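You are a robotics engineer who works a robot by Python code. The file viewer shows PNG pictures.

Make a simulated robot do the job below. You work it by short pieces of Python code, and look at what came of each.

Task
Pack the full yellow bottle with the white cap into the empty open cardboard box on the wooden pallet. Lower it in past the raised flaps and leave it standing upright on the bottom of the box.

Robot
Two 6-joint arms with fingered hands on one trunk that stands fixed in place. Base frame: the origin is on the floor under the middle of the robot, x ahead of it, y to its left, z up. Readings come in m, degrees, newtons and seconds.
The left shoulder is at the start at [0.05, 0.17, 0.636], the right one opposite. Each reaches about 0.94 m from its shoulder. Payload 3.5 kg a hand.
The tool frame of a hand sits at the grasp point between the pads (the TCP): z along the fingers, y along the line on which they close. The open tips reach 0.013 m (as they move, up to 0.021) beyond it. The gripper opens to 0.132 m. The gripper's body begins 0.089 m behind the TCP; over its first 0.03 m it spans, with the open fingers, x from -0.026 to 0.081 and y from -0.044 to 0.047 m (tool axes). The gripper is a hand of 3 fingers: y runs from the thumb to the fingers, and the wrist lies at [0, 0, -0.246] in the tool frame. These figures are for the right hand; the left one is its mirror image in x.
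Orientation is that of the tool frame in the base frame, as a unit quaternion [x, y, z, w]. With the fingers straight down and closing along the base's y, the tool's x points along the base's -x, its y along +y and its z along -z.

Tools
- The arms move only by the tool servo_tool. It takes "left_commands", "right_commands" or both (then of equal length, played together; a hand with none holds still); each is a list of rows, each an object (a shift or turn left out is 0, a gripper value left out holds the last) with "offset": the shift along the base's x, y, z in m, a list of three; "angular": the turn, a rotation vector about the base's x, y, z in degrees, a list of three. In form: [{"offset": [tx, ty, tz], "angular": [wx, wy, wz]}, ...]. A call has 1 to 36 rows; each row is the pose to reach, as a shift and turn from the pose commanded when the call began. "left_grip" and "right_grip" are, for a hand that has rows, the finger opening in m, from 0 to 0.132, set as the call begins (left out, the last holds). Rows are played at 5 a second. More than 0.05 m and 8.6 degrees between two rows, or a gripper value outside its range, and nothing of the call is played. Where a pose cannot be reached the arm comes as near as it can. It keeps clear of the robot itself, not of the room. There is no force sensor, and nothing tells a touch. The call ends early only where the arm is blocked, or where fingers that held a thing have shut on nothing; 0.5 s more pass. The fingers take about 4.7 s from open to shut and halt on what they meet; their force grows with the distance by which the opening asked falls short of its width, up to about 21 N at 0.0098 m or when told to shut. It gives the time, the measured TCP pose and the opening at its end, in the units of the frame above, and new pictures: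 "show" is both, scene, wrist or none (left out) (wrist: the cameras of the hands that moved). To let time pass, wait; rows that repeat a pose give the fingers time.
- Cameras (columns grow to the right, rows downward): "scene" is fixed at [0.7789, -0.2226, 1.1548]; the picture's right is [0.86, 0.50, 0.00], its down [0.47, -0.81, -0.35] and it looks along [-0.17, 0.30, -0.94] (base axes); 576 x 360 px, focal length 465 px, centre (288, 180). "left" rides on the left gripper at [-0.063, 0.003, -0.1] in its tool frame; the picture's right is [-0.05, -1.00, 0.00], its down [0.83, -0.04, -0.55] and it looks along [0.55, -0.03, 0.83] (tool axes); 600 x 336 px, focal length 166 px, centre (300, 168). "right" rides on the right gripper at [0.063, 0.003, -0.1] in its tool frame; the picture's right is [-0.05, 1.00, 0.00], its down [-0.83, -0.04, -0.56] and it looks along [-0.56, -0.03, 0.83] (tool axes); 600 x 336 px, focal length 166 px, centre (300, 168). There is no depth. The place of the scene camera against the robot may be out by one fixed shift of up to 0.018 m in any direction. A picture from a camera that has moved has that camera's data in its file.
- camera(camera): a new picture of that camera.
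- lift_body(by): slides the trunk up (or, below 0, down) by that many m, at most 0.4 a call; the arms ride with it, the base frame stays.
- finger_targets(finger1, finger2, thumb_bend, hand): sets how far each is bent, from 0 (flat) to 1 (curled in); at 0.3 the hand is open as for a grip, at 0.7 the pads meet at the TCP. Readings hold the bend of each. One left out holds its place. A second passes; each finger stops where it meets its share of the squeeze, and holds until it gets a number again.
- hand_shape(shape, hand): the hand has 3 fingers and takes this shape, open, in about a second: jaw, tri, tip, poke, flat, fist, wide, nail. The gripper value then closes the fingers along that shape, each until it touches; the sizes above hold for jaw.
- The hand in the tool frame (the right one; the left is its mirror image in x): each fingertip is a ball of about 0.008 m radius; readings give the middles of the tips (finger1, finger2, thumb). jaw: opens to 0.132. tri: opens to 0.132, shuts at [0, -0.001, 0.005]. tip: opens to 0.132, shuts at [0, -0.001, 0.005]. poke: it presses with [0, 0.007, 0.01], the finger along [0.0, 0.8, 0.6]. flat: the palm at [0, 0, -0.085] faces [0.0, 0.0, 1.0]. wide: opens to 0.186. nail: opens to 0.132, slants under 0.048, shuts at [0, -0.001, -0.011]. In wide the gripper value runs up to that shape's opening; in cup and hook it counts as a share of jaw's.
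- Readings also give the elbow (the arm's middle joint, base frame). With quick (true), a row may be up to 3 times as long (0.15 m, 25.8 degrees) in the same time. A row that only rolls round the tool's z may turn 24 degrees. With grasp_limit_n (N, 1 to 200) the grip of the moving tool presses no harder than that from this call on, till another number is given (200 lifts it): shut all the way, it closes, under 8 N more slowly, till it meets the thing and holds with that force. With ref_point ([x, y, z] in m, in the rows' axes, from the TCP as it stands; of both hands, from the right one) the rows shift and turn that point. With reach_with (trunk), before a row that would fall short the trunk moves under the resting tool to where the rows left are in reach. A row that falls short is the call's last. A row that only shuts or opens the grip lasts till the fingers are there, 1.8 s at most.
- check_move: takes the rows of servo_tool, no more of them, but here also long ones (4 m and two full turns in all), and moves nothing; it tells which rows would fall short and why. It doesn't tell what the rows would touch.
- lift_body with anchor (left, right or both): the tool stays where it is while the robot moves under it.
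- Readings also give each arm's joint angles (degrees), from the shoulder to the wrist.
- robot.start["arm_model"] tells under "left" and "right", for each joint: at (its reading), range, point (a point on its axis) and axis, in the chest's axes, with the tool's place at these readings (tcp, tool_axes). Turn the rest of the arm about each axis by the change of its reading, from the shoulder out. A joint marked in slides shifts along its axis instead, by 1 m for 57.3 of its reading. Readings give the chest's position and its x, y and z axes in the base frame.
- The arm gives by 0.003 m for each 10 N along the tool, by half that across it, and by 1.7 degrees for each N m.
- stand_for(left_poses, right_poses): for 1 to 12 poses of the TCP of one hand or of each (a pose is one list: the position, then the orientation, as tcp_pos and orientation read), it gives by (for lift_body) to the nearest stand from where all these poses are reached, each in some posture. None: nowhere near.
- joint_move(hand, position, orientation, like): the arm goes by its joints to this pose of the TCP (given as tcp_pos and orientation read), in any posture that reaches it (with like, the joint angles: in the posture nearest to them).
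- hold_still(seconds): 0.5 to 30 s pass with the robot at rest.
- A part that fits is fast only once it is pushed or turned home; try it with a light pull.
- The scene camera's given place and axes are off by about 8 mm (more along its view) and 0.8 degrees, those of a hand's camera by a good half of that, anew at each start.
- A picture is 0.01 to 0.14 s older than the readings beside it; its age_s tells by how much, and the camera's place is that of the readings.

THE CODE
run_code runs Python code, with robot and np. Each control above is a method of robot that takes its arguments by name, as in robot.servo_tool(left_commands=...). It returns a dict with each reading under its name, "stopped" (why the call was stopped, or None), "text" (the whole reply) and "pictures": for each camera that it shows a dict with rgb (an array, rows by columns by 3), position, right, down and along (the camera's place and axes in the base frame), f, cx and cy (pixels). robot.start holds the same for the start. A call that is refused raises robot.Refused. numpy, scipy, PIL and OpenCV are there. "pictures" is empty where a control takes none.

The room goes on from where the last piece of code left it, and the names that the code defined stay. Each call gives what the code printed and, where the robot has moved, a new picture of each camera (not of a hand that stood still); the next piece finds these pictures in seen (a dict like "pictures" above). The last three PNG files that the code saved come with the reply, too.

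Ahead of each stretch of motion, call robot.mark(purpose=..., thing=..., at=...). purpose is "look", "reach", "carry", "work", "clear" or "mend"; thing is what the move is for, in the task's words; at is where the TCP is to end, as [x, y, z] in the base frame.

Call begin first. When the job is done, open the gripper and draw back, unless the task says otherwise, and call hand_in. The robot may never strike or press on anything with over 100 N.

Request:
begin()

```text
The code runs in /workdir/runs/start0.
time: 0.0
left_tcp_pos: [0.5254, 0.1924, 0.5225]
left_orientation: [0.001, 1.0, 0.0, 0.0]
left_opening: 0.132
left_shape: jaw
left_bend: [0.3, 0.3, 0.3]
left_fingertips: [[-0.0121, 0.0741, 0.0058], [0.0122, 0.0737, 0.005], [-0.0005, -0.0742, 0.0037]]
left_joint angles: [2.5, 105.7, 0.0, 4.3, 0.0, -105.6, 87.4]
left_elbow: [0.428, 0.187, 0.7436]
right_tcp_pos: [0.5809, -0.2631, 0.4591]
right_orientation: [0.0, 1.0, 0.0, -0.001]
right_opening: 0.1322
right_shape: jaw
right_bend: [0.3, 0.3, 0.3]
right_fingertips: [[0.0115, 0.0737, 0.0048], [-0.012, 0.0736, 0.0058], [0.0005, -0.0752, 0.0045]]
right_joint angles: [9.9, 97.5, 0.0, 7.1, 0.0, -97.5, -99.9]
right_elbow: [0.4843, -0.2456, 0.6953]
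trunk travel left (down, up): [-0.121, 0.589]
chest position: [0.0004, -0.0002, 0.6357]
chest axes: [[1.0, -0.0004, -0.0009], [0.0004, 1.0, 0.0001], [0.0009, -0.0001, 1.0]]
at 0 s; pictures: scene, right, left
```

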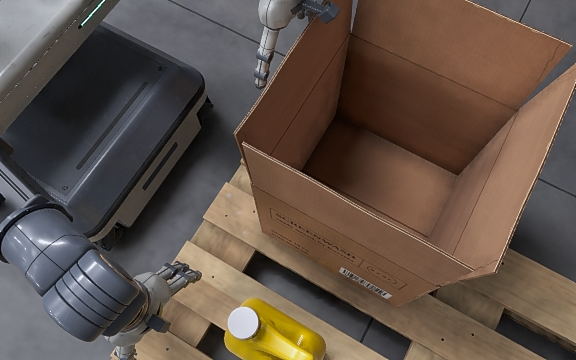

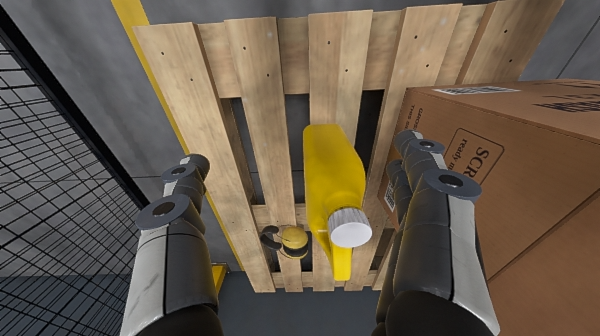

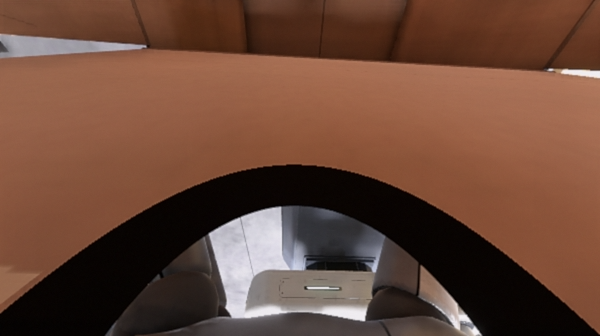

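```python
from PIL import Image
import json
P=robot.start['pictures']
for k,v in P.items():
    print(k,{a:(np.round(b,4).tolist() if a!='rgb' else b.shape) for a,b in v.items()})
for k,v in robot.start.items():
    if k not in('pictures','text'): print(k,v)
def big(p,name,s=3,box=None):
    im=Image.fromarray(np.asarray(p['rgb']).astype('uint8'))
    if box: im=im.crop(box)
    im=im.resize((int(im.width*s),int(im.height*s)),Image.LANCZOS); im.save(name)
big(P['scene'],'s.png');big(P['right'],'r.png')
```

```text
scene {'position': [0.7789, -0.2226, 1.1548], 'right': [0.8644, 0.5027, 0.0], 'down': [0.4718, -0.8112, -0.3455], 'along': [-0.1737, 0.2986, -0.9384], 'f': 465.4, 'cx': 288.0, 'cy': 180.0, 'age_s': 0.066, 'rgb': (360, 576, 3)}
right {'position': [0.5185, -0.2589, 0.5609], 'right': [0.0538, 0.9985, -0.0008], 'down': [0.8303, -0.0442, 0.5555], 'along': [0.5546, -0.0306, -0.8316], 'f': 165.9, 'cx': 300.0, 'cy': 168.0, 'age_s': 0.039, 'rgb': (336, 600, 3)}
left {'position': [0.5876, 0.193, 0.6224], 'right': [0.0512, -0.9987, -0.0008], 'down': [-0.8308, -0.0431, 0.5548], 'along': [-0.5542, -0.0278, -0.832], 'f': 165.9, 'cx': 300.0, 'cy': 168.0, 'age_s': 0.043, 'rgb': (336, 600, 3)}
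stopped None
time 0.0
left_tcp_pos [0.5254, 0.1924, 0.5225]
left_orientation [0.001, 1.0, 0.0, 0.0]
left_opening 0.132
left_shape jaw
left_bend [0.3, 0.3, 0.3]
left_fingertips [[-0.0121, 0.0741, 0.0058], [0.0122, 0.0737, 0.005], [-0.0005, -0.0742, 0.0037]]
left_joint angles [2.5, 105.7, 0.0, 4.3, 0.0, -105.6, 87.4]
left_elbow [0.428, 0.187, 0.7436]
right_tcp_pos [0.5809, -0.2631, 0.4591]
right_orientation [0.0, 1.0, 0.0, -0.001]
right_opening 0.1322
right_shape jaw
right_bend [0.3, 0.3, 0.3]
right_fingertips [[0.0115, 0.0737, 0.0048], [-0.012, 0.0736, 0.0058], [0.0005, -0.0752, 0.0045]]
right_joint angles [9.9, 97.5, 0.0, 7.1, 0.0, -97.5, -99.9]
right_elbow [0.4843, -0.2456, 0.6953]
trunk travel left (down, up) [-0.121, 0.589]
chest position [0.0004, -0.0002, 0.6357]
chest axes [[1.0, -0.0004, -0.0009], [0.0004, 1.0, 0.0001], [0.0009, -0.0001, 1.0]]
arm_model {'left': {'at': [2.54, 105.69, 0.0, 4.25, -0.04, -105.62, 87.39], 'range': [[-107.0, 107.0], [38.0, 138.0], [0.0, 0.0], [0.0, 16.0], [-164.0, 164.0], [-115.0, 115.0], [-172.0, 172.0]], 'point': [[0.0495, 0.17, -0.1292], [0.0494, 0.1701, 0.0008], [0.3379, 0.1829, 0.0822], [0.4285, 0.1869, 0.1078], [0.4285, 0.1869, 0.1078], [0.5246, 0.1912, 0.1349], [0.5248, 0.1912, 0.0699]], 'axis': [[-0.0009, 0.0001, 1.0], [0.0444, -0.999, 0.0001], [0.0, 0.0, 0.0], [0.9615, 0.0427, 0.2714], [-0.9615, -0.0427, -0.2714], [0.0446, -0.999, -0.0005], [-0.0021, -0.0006, 1.0]], 'slides': [False, False, False, True, False, False, False], 'tcp': [0.5252, 0.1913, -0.1114], 'tool_axes': [[-1.0, 0.001, -0.0021], [0.001, 1.0, 0.0006], [0.0021, 0.0006, -1.0]]}, 'right': {'at': [9.88, 97.52, 0.0, 7.06, 0.0, -97.52, -99.86], 'range': [[-107.0, 107.0], [38.0, 138.0], [0.0, 0.0], [0.0, 16.0], [-164.0, 164.0], [-115.0, 115.0], [-172.0, 172.0]], 'point':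 [[0.0495, -0.17, -0.1292], [0.0494, -0.1699, 0.0008], [0.3424, -0.221, 0.0403], [0.4822, -0.2453, 0.0592], [0.4822, -0.2453, 0.0592], [0.5798, -0.2623, 0.0724], [0.5799, -0.2623, 0.0074]], 'axis': [[0.0009, -0.0001, -1.0], [-0.1716, -0.9852, -0.0001], [0.0, 0.0, 0.0], [0.9766, -0.1701, 0.1318], [0.9766, -0.1701, 0.1318], [-0.1716, -0.9852, 0.0], [0.0009, -0.0001, -1.0]], 'slides': [False, False, False, True, False, False, False], 'tcp': [0.58, -0.2623, -0.174], 'tool_axes': [[-1.0, 0.0003, -0.0009], [0.0003, 1.0, -0.0001], [0.0009, -0.0001, -1.0]]}}
at 0 s; pictures: s.png, r.png
```

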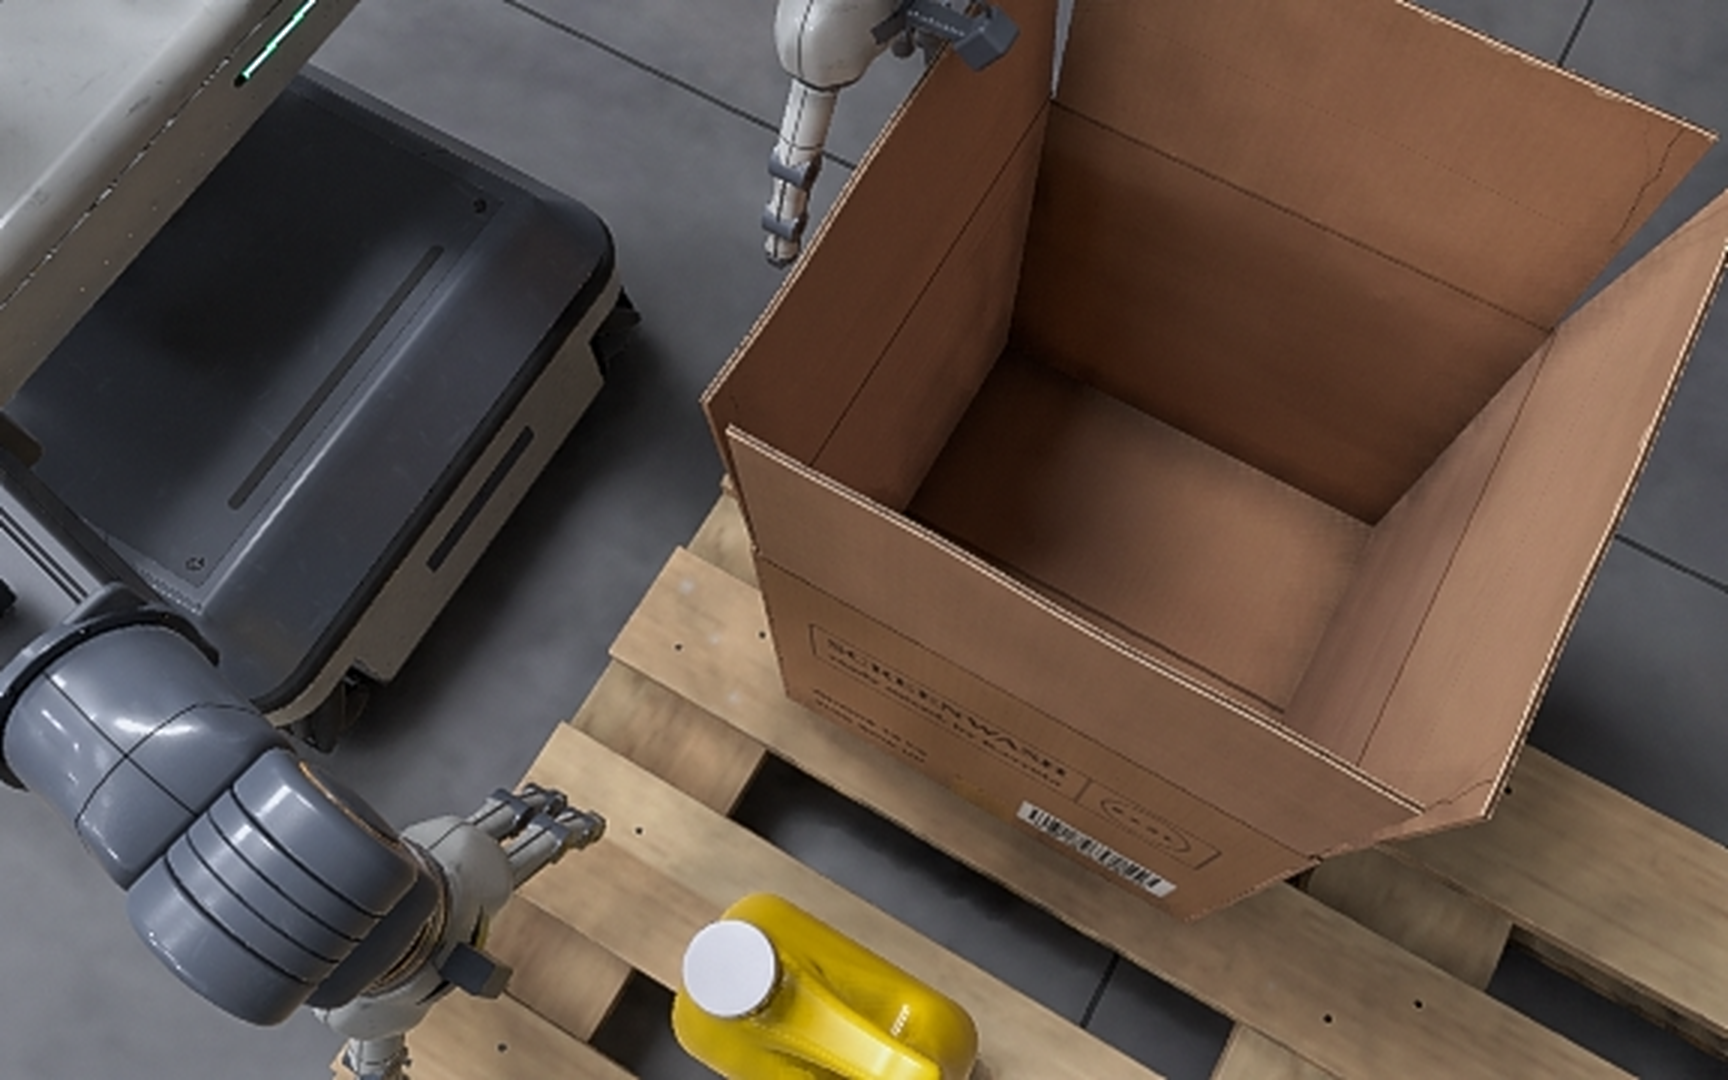

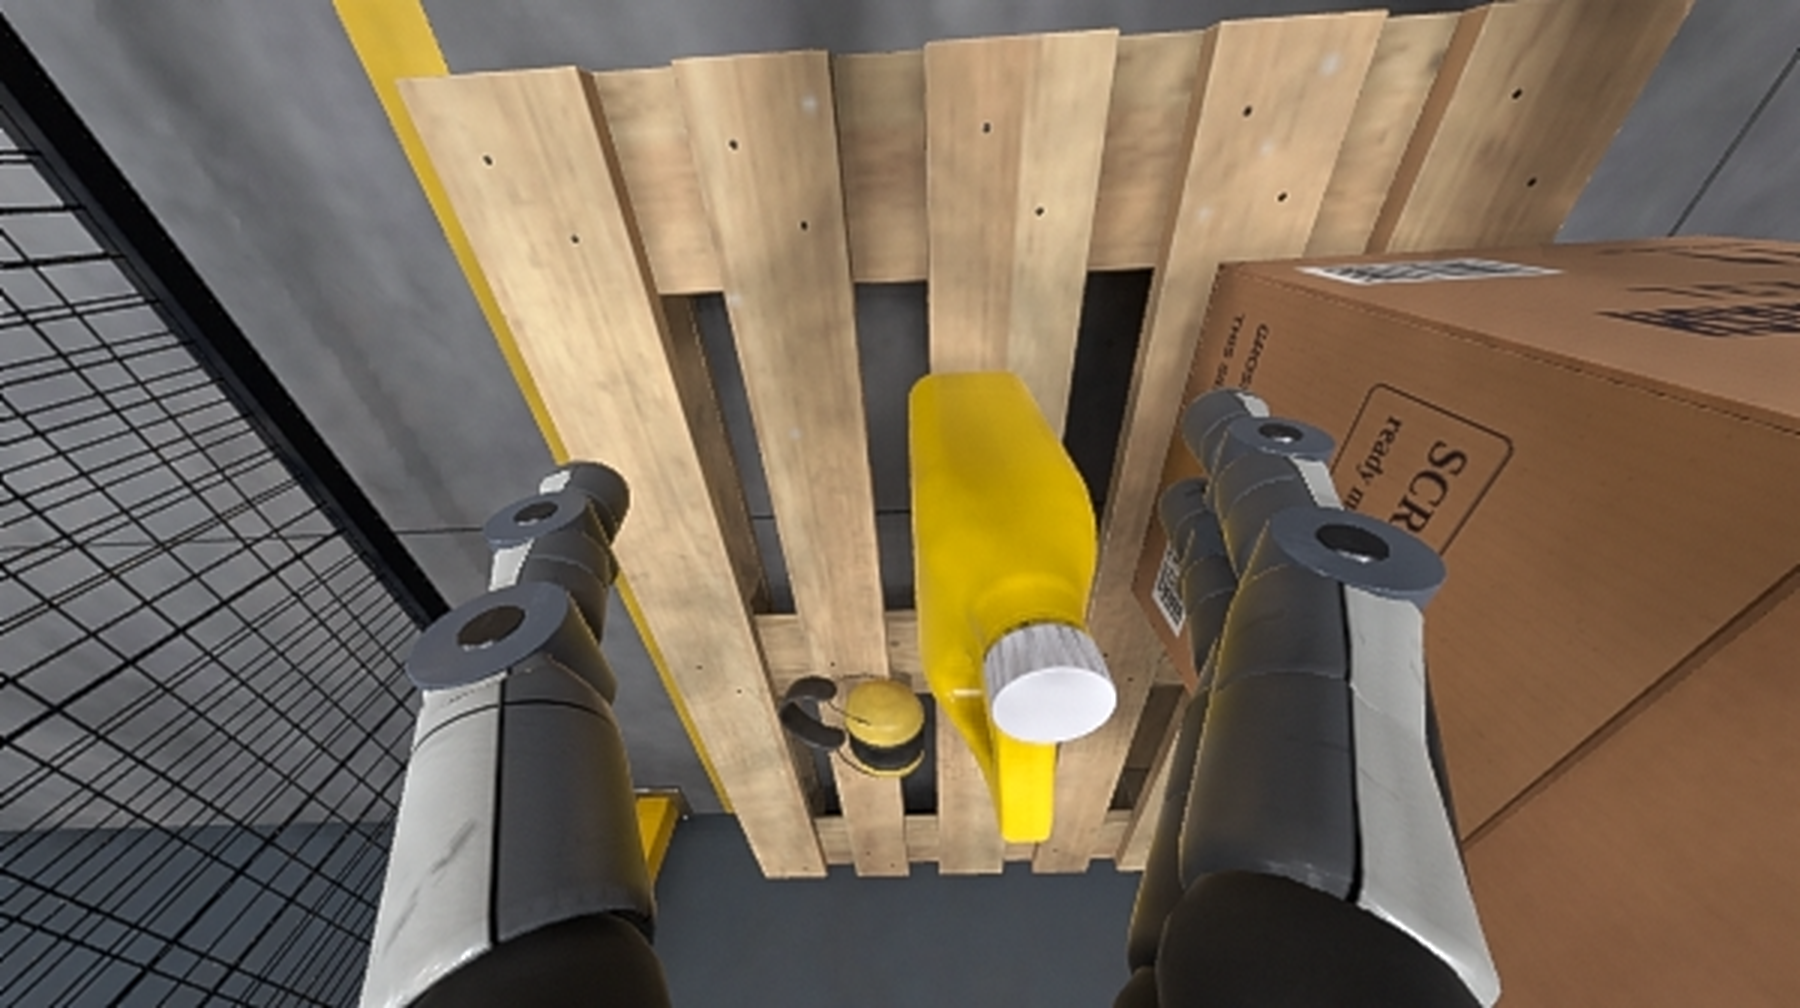

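```python
def ray(p,u,v):
    d=np.array(p['along'])+np.array(p['right'])*(u-p['cx'])/p['f']+np.array(p['down'])*(v-p['cy'])/p['f']
    return np.array(p['position'],float),d/np.linalg.norm(d)
def tri(*rs):
    A=np.zeros((3,3));b=np.zeros(3)
    for o,d in rs:
        M=np.eye(3)-np.outer(d,d);A+=M;b+=M@o
    x=np.linalg.solve(A,b)
    return x.round(4),[round(float(np.linalg.norm(np.cross(x-o,d))),4) for o,d in rs]
def atz(p,u,v,z):
    o,d=ray(p,u,v);return (o+d*(z-o[2])/d[2]).round(4)
def proj(p,X):
    X=np.array(X)-np.array(p['position']);z=X@np.array(p['along'])
    return np.array([p['cx']+p['f']*(X@np.array(p['right']))/z,p['cy']+p['f']*(X@np.array(p['down']))/z])
S=P['scene'];R=P['right']
big(S,'s1.png',10,(200,270,350,360));big(R,'r1.png',6,(250,110,420,295))
print('cap',tri(ray(S,729/3,968/3),ray(R,1054/3,705/3)))
print('nail',tri(ray(S,679/3,647/3),ray(R,1247/3,110/3)))
print('nail',tri(ray(S,762/3,635/3),ray(R,1282/3,197/3)))
print('nail',tri(ray(S,639/3,830/3),ray(R,1039/3,211/3)))
print('nail',tri(ray(S,502/3,1048/3),ray(R,804/3,225/3)))
print('box corner',tri(ray(S,787/3,695/3),ray(R,1220/3,264/3)))
print('box corner',tri(ray(S,1190/3,920/3),ray(R,1133/3,585/3)))
```

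```text
cap (array([ 0.6999, -0.2145,  0.4404]), [0.0074, 0.0074])
nail (array([ 0.5068, -0.0403,  0.1515]), [0.011, 0.011])
nail (array([ 0.5561, -0.0008,  0.1517]), [0.0108, 0.0108])
nail (array([ 0.5541, -0.1644,  0.1258]), [0.0099, 0.0099])
nail (array([ 0.551 , -0.3468,  0.0783]), [0.0042, 0.0042])
box corner (array([ 0.5966, -0.0289,  0.1471]), [0.0103, 0.0103])
box corner (array([ 0.9294, -0.0222,  0.1377]), [0.0089, 0.0089])
at 0 s; pictures: s1.png, r1.png
```

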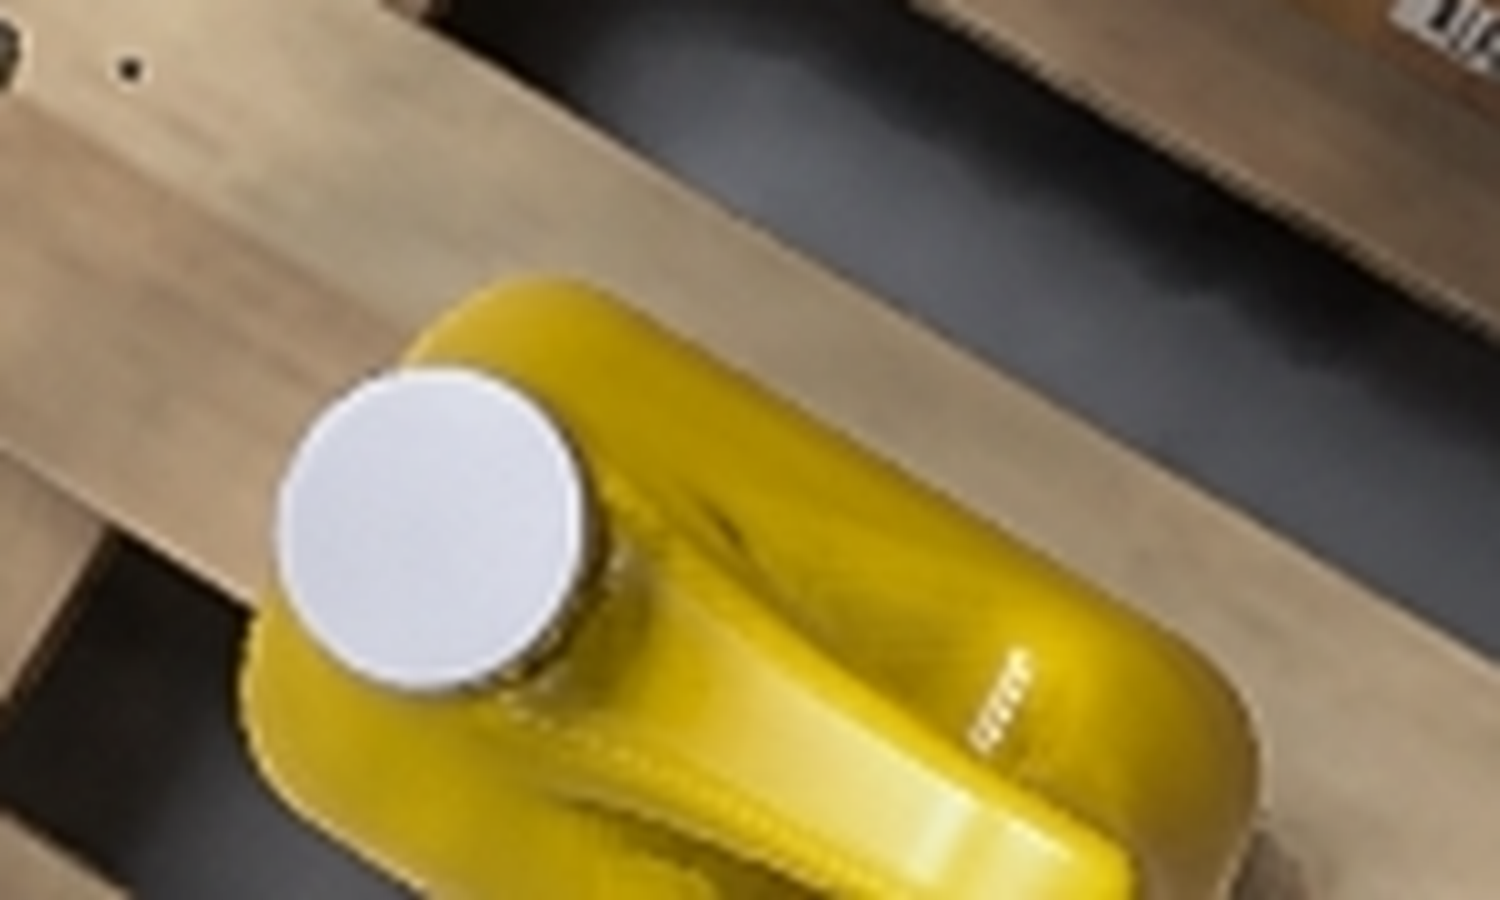

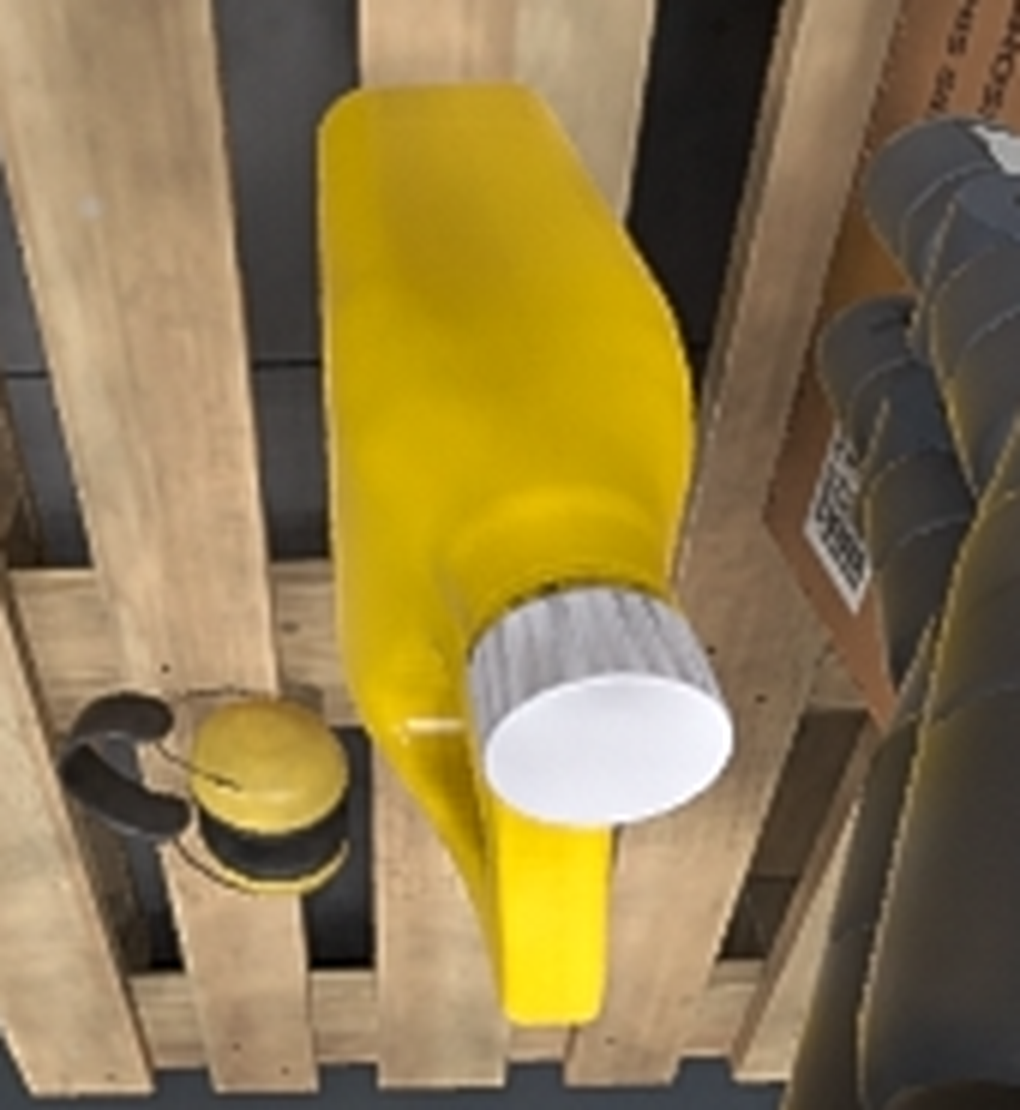

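```python
from PIL import ImageDraw
from scipy.spatial.transform import Rotation as Rot
def dark(p,u,v,r=3):
    g=np.asarray(p['rgb']).astype(float).mean(2);u0=int(u);v0=int(v)
    w=g[v0-r:v0+r+1,u0-r:u0+r+1];m=np.median(w);w=np.clip(m-w-0.25*(m-w.min()),0,None)
    yy,xx=np.mgrid[v0-r:v0+r+1,u0-r:u0+r+1]
    return np.array([(w*xx).sum()/w.sum()+.5,(w*yy).sum()/w.sum()+.5])
for q in [(487,160),(574,239),(733,145),(804,225),(986,127),(1039,211),(1247,110),(1282,197),(1517,93),(1531,182),(699,667),(739,691),(832,664),(1130,679)]:
    d=dark(R,q[0]/3,q[1]/3);print('R',d.round(2),atz(R,*d,0.144))
for q in [(679,647),(762,635),(639,830),(502,1048),(1328,1019),(1418,1004)]:
    d=dark(S,q[0]/3,q[1]/3);print('S',d.round(2),atz(S,*d,0.144))
for q in [(398,80),(580,66),(672,60),(827,50),(925,43),(1118,29),(1221,20),(1388,10),(766,877),(827,877)]: print(q,atz(R,q[0]/3,q[1]/3,.144))
def tips(r,h):
    M=Rot.from_quat(r[h+'_orientation']).as_matrix()
    return np.array(r[h+'_fingertips'])@M.T+np.array(r[h+'_tcp_pos'])
def draw(p,pts,name,s=3,box=None,lines=()):
    im=Image.fromarray(np.asarray(p['rgb']).astype('uint8'));o=np.zeros(2)
    if box: im=im.crop(box);o=np.array(box[:2])
    im=im.resize((int(im.width*s),int(im.height*s)),Image.LANCZOS);d=ImageDraw.Draw(im)
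    for X in pts:
        u,v=(proj(p,X)-o)*s;d.ellipse([u-4,v-4,u+4,v+4],outline='red',width=2)
    for L in lines:
        d.line([tuple((proj(p,X)-o)*s) for X in L],fill='cyan',width=1)
    im.save(name)
T=np.vstack([tips(robot.start,'right'),tips(robot.start,'left')])
draw(S,T,'s1.png',10,(90,240,220,360));draw(S,T,'s2.png',10,(230,0,360,110));draw(R,T[:3],'r1.png',3)
```

```text
R [162.7   53.51] [ 0.4969 -0.5426  0.144 ]
R [191.75  79.85] [ 0.5475 -0.5027  0.144 ]
R [244.52  48.31] [ 0.4974 -0.3715  0.144 ]
R [268.05  75.2 ] [ 0.5476 -0.3312  0.144 ]
R [328.99  42.63] [ 0.4974 -0.1998  0.144 ]
R [346.61  70.54] [ 0.548  -0.1596  0.144 ]
R [415.91  37.15] [ 0.4979 -0.0286  0.144 ]
R [427.43  65.78] [0.5484 0.0121 0.144 ]
R [505.69  31.47] [0.4985 0.1431 0.144 ]
R [510.64  60.82] [0.5488 0.184  0.144 ]
R [233.14 222.5 ] [ 1.0362 -0.5465  0.144 ]
R [246.5 230.5] [ 1.0882 -0.5064  0.144 ]
R [277.5 221.5] [ 1.0394 -0.3741  0.144 ]
R [376.83 226.5 ] [1.0902 0.0139 0.144 ]
S [226.13 215.79] [ 0.5146 -0.0452  0.144 ]
S [256.06 210.74] [ 0.5666 -0.0012  0.144 ]
S [213.03 277.01] [ 0.5642 -0.1741  0.144 ]
S [167.41 349.23] [ 0.5641 -0.3429  0.144 ]
S [442.71 339.68] [ 1.0424 -0.0434  0.144 ]
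S [472.86 334.84] [ 1.0923 -0.0034  0.144 ]
(398, 80) [ 0.4523 -0.5786  0.144 ]
(580, 66) [ 0.452 -0.459  0.144]
(672, 60) [ 0.4523 -0.3999  0.144 ]
(827, 50) [ 0.4529 -0.3015  0.144 ]
(925, 43) [ 0.4529 -0.2402  0.144 ]
(1118, 29) [ 0.4529 -0.1215  0.144 ]
(1221, 20) [ 0.4522 -0.0595  0.144 ]
(1388, 10) [0.4532 0.0401 0.144 ]
(766, 877) [ 1.686  -0.5929  0.144 ]
(827, 877) [ 1.6924 -0.47    0.144 ]
at 0 s; pictures: s1.png, s2.png, r1.png
```

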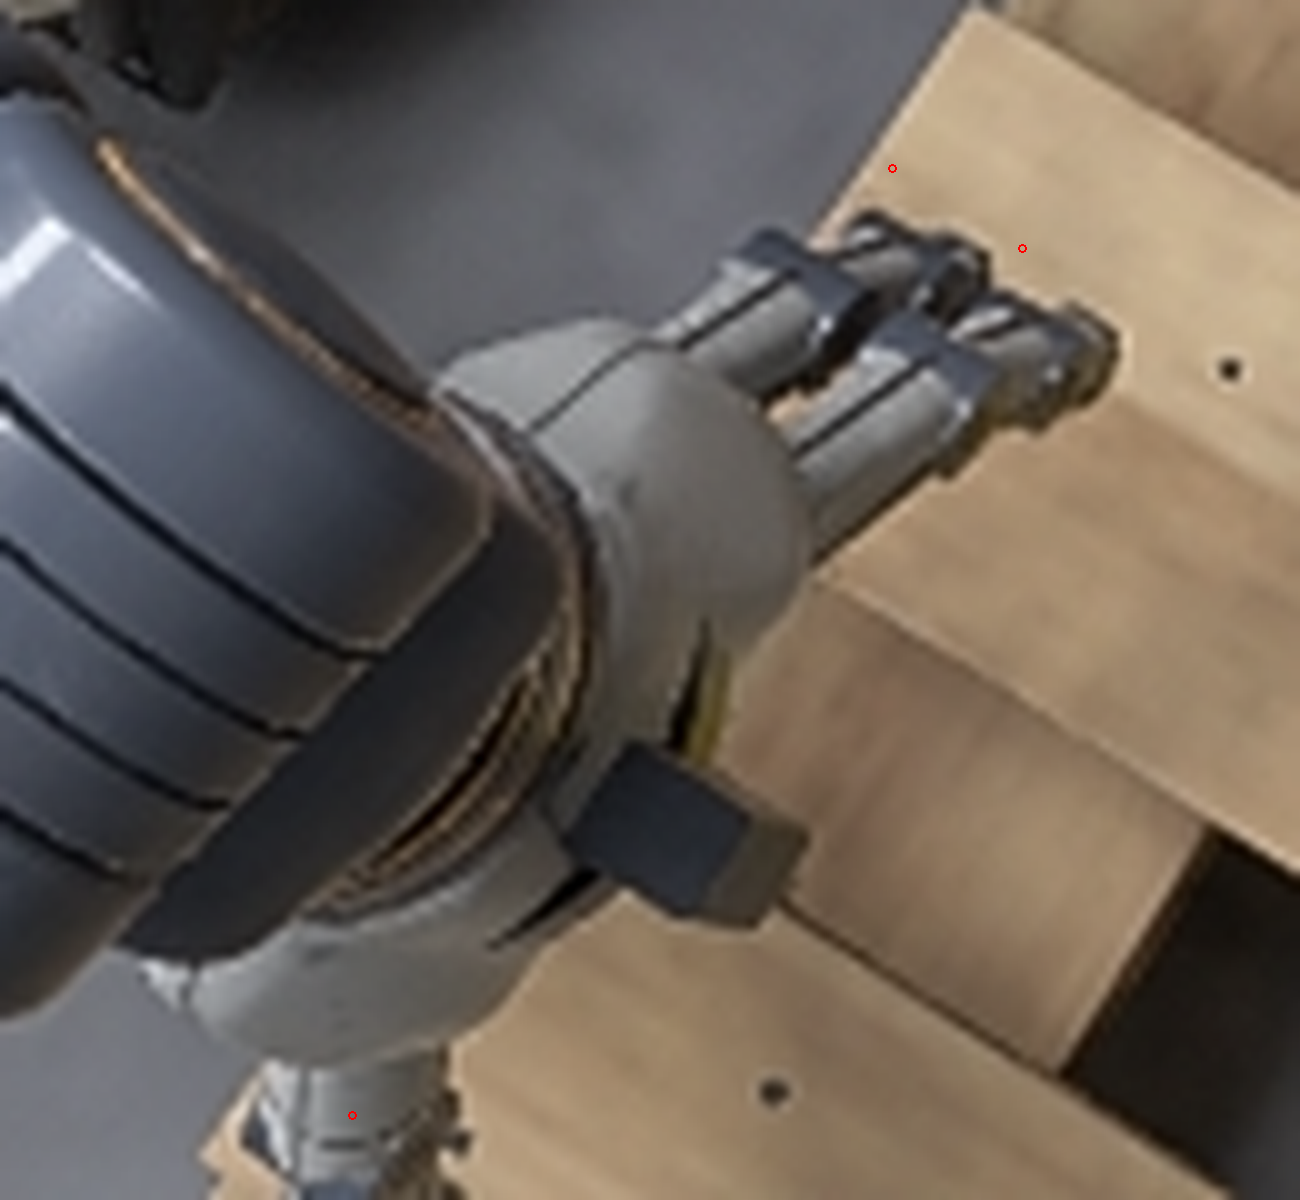

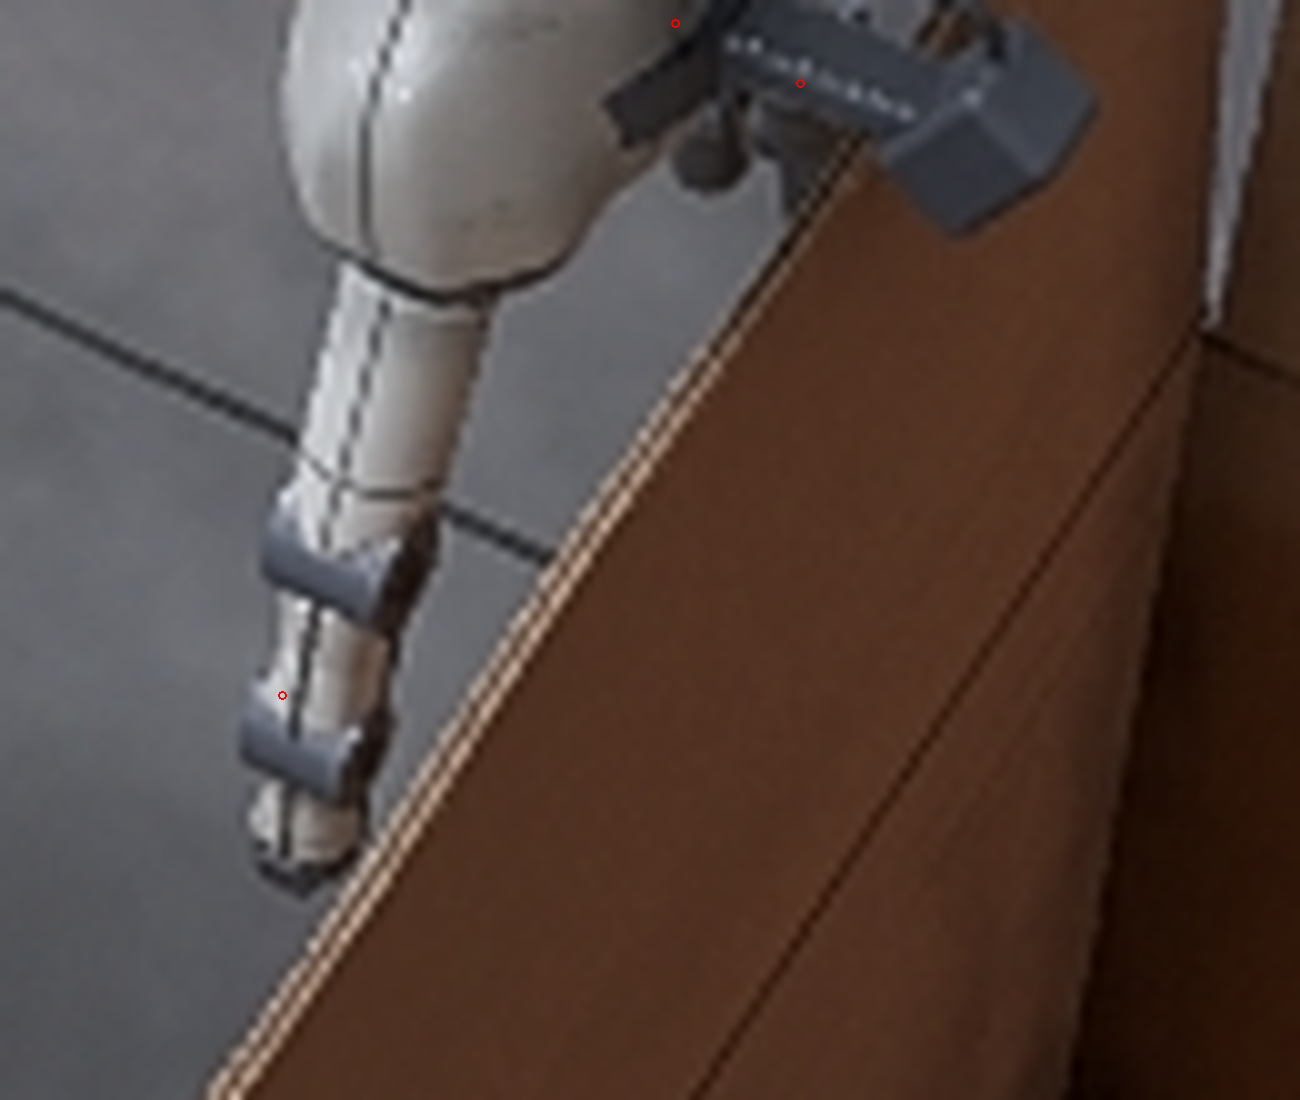

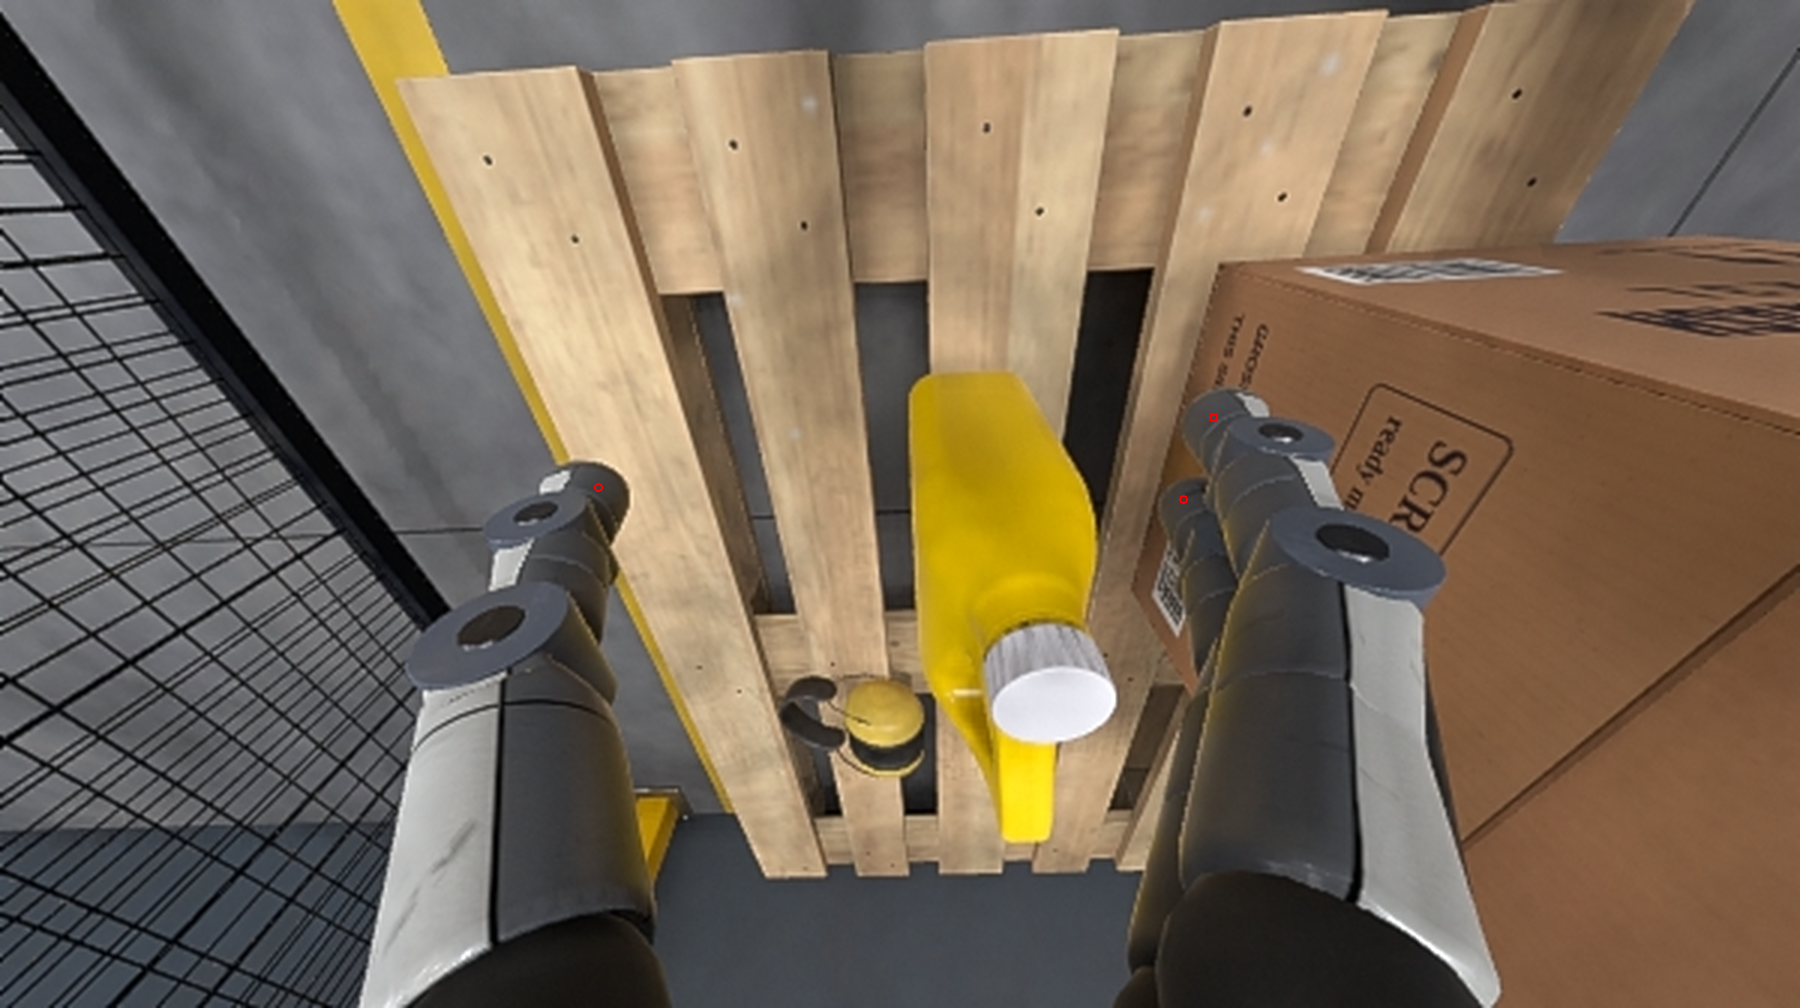

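```python
from scipy.optimize import least_squares
def adj(p,x):
    M=Rot.from_rotvec(x[3:6]).as_matrix();q=dict(p);q['position']=np.array(p['position'])+x[:3]
    for k in('right','down','along'): q[k]=M@np.array(p[k])
    return q
pairs=[((226.13,215.79),(415.91,37.15),.3),((256.06,210.74),(427.43,65.78),.3),((213.03,277.01),(346.61,70.54),.3),((167.41,349.23),(268.05,75.2),.3),((472.86,334.84),(376.83,226.5),.4)]
Rn=[(162.7,53.51),(191.75,79.85),(244.52,48.31),(268.05,75.2),(328.99,42.63),(346.61,70.54),(415.91,37.15),(427.43,65.78),(505.69,31.47),(510.64,60.82)]
def res(x):
    s=adj(S,x[:6]);r=adj(R,x[6:12]);z=x[12];e=[]
    x0,y0,th,dy,a,b,L=x[13:20]
    def N(i,j,k):
        u=a*j+L*k;v=dy*i+b*j
        return [x0+np.cos(th)*u-np.sin(th)*v,y0+np.sin(th)*u+np.cos(th)*v,z]
    for n,q in enumerate(Rn): e+=list((proj(r,N(n//2,n%2,0))-q)/.3)
    for ix,q in [((0,0,1),(233.14,222.5)),((0,1,1),(246.5,230.5)),((1,0,1),(277.5,221.5)),((3,1,1),(376.83,226.5))]: e+=list((proj(r,N(*ix))-q)/.4)
    for ix,q in [((3,0,0),(226.13,215.79)),((3,1,0),(256.06,210.74)),((2,1,0),(213.03,277.01)),((1,1,0),(167.41,349.23)),((3,0,1),(442.71,339.68)),((3,1,1),(472.86,334.84))]: e+=list((proj(s,N(*ix))-q)/.3)
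    c=x[20:23]
    e+=list((proj(s,c)-(243.1,322.8))/.4);e+=list((proj(r,c)-(351.4,235))/.6)
    for X,q in [(T[0],(184,268)),(T[1],(196.8,275.5)),(T[5],(260.5,84.3))]: e+=list((proj(s,X)-q)/1.2)
    for X,q in [(T[0],(404.5,141)),(T[1],(395.5,168)),(T[2],(199.5,164.5))]: e+=list((proj(r,X)-q)/2)
    e+=list(x[:3]/.012)+list(x[3:6]/.01)+list(x[6:9]/.003)+list(x[9:12]/.006)
    return e
x0=np.r_[np.zeros(12),.144,.497,-.543,0,.171,.05,.04,.53,.69,-.21,.44]
f=least_squares(res,x0);print(f.x.round(4),f.cost);print(np.sqrt(np.diag(np.linalg.inv(f.jac.T@f.jac))).round(4))
sx=f.x[:6];S2=adj(S,sx);R2=adj(R,f.x[6:12]);zp=f.x[12]
print('box base',atz(S2,787/3,695/3,zp),atz(S2,1190/3,920/3,zp),atz(R2,1220/3,264/3,zp),atz(R2,1133/3,585/3,zp))
print('inner',atz(S2,1008/3,347/3,zp+.005),atz(S2,1374/3,524/3,zp+.005))
for z in(.42,.44,.46,.48):print(z,[atz(S2,u/3,v/3,z)[:2] for u,v in[(755,550),(1318,860),(1555,330),(1052,99)]])
for z in(.58,.6,.62,.64):print(z,[atz(S2,u/3,v/3,z)[:2] for u,v in[(728,428),(1424,811),(1488,817),(1717,137),(703,400)]])
print('handle end',tri(ray(S2,312,358.5),ray(R2,350,280)))
print('bottle base',atz(R2,303.5,130,zp),atz(R2,310,124.5,zp),atz(R2,337,124,zp))
```

```text
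[-6.200e-03  4.900e-03  1.540e-02  7.500e-03  8.000e-03 -3.100e-03
  6.000e-04 -3.000e-04 -8.000e-04 -0.000e+00  9.700e-03 -2.300e-03
  1.383e-01  4.925e-01 -5.468e-01 -4.200e-03  1.736e-01  5.120e-02
  4.120e-02  5.392e-01  6.887e-01 -2.109e-01  4.443e-01] 20.75864505362004
[0.0038 0.0029 0.0042 0.0031 0.0046 0.0042 0.0009 0.0008 0.0012 0.0014
 0.0021 0.004  0.0036 0.0018 0.0026 0.004  0.0013 0.0005 0.0005 0.004
 0.0013 0.001  0.0016]
box base [ 0.586  -0.0178  0.1383] [ 0.9216 -0.0153  0.1383] [ 0.5879 -0.0171  0.1383] [ 0.9185 -0.018   0.1383]
inner [0.5925 0.3268 0.1433] [0.9168 0.3313 0.1433]
0.42 [array([ 0.5769, -0.0085]), array([ 0.9263, -0.0089]), array([0.9241, 0.3563]), array([0.5803, 0.356 ])]
0.44 [array([ 0.5822, -0.014 ]), array([ 0.9222, -0.0145]), array([0.9201, 0.341 ]), array([0.5855, 0.3408])]
0.46 [array([ 0.5874, -0.0196]), array([ 0.9181, -0.02  ]), array([0.916 , 0.3257]), array([0.5906, 0.3255])]
0.48 [array([ 0.5926, -0.0252]), array([ 0.914 , -0.0256]), array([0.912 , 0.3104]), array([0.5957, 0.3102])]
0.58 [array([ 0.5759, -0.0076]), array([ 0.924 , -0.0124]), array([ 0.9482, -0.0014]), array([0.9242, 0.3806]), array([ 0.558 , -0.0012])]
0.6 [array([ 0.5826, -0.0147]), array([ 0.9189, -0.0194]), array([ 0.9423, -0.0087]), array([0.9191, 0.3603]), array([ 0.5653, -0.0085])]
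0.62 [array([ 0.5893, -0.0219]), array([ 0.9138, -0.0263]), array([ 0.9363, -0.016 ]), array([0.914, 0.34 ]), array([ 0.5726, -0.0158])]
0.64 [array([ 0.596, -0.029]), array([ 0.9086, -0.0333]), array([ 0.9304, -0.0234]), array([0.9088, 0.3198]), array([ 0.5799, -0.0232])]
handle end (array([ 0.8018, -0.2015,  0.443 ]), [0.0018, 0.0018])
bottle base [ 0.6753 -0.2593  0.1383] [ 0.6614 -0.2418  0.1383] [ 0.664  -0.172   0.1383]
at 0 s; pictures: none, as the robot has not moved
```

```python
def enh(p,name,box,s,lo=110,hi=250,rot=False):
    a=np.asarray(p['rgb']).astype(float)[box[1]:box[3],box[0]:box[2]]
    g=np.clip(((a[...,0]+a[...,1])/2-lo)/(hi-lo),0,1)*255
    im=Image.fromarray(g.astype('uint8')).resize((a.shape[1]*s,a.shape[0]*s),Image.BICUBIC)
    if rot: im=im.rotate(180)
    im.save(name)
enh(R,'r1.png',(290,170,390,290),10,80,220,True);enh(S,'s1.png',(215,290,335,360),12,90,230)
for n,q,z in [('crease+',(272,322.5),.39),('crease-',(257.5,350),.39),('hl',(300,340),.35),('side+',(290,317),.31),('side+2',(310,329.5),.31),('side-',(235,355),.31),('far',(326,347),.31),('near',(224,337),.31),
  ('h+',(278,332),.435),('h-',(270,349.5),.435),('h+2',(300,346.5),.44),('h-2',(288,358.5),.44),('capL',(227.7,322.8),.444),('capR',(258.6,322.8),.444)]:
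    print(n,atz(S2,*q,z))
W=np.array([0.5803,-0.2626,0.707]);sh=np.array([.05,-.17,.6365]);ax=(W-sh)/np.linalg.norm(W-sh)
def circ(c,ax,r):
    a=np.cross(ax,[0.3,0.2,1]);a/=np.linalg.norm(a);b=np.cross(ax,a)
    return [c+r*(np.cos(t)*a+np.sin(t)*b) for t in np.linspace(0,2*np.pi,40)]
pa=np.array([.1716,.9852,0])
draw(S2,[W],'s2.png',6,(0,130,220,360),[circ(W-ax*d,ax,.04) for d in(.05,.1,.15)]+[circ(W+pa*d,pa,.04) for d in(-.04,.04)])
```

```text
crease+ [ 0.7225 -0.1871  0.39  ]
crease- [ 0.7239 -0.2342  0.39  ]
hl [ 0.7746 -0.1862  0.35  ]
side+ [ 0.7403 -0.1599  0.31  ]
side+2 [ 0.7814 -0.1606  0.31  ]
side- [ 0.6894 -0.2623  0.31  ]
far [ 0.8196 -0.1721  0.31  ]
near [ 0.6569 -0.247   0.31  ]
h+ [ 0.7402 -0.1961  0.435 ]
h- [ 0.7424 -0.2234  0.435 ]
h+2 [ 0.7789 -0.1976  0.44  ]
h-2 [ 0.7718 -0.2208  0.44  ]
capL [ 0.6688 -0.2227  0.444 ]
capR [ 0.7088 -0.1996  0.444 ]
at 0 s; pictures: r1.png, s1.png, s2.png
```

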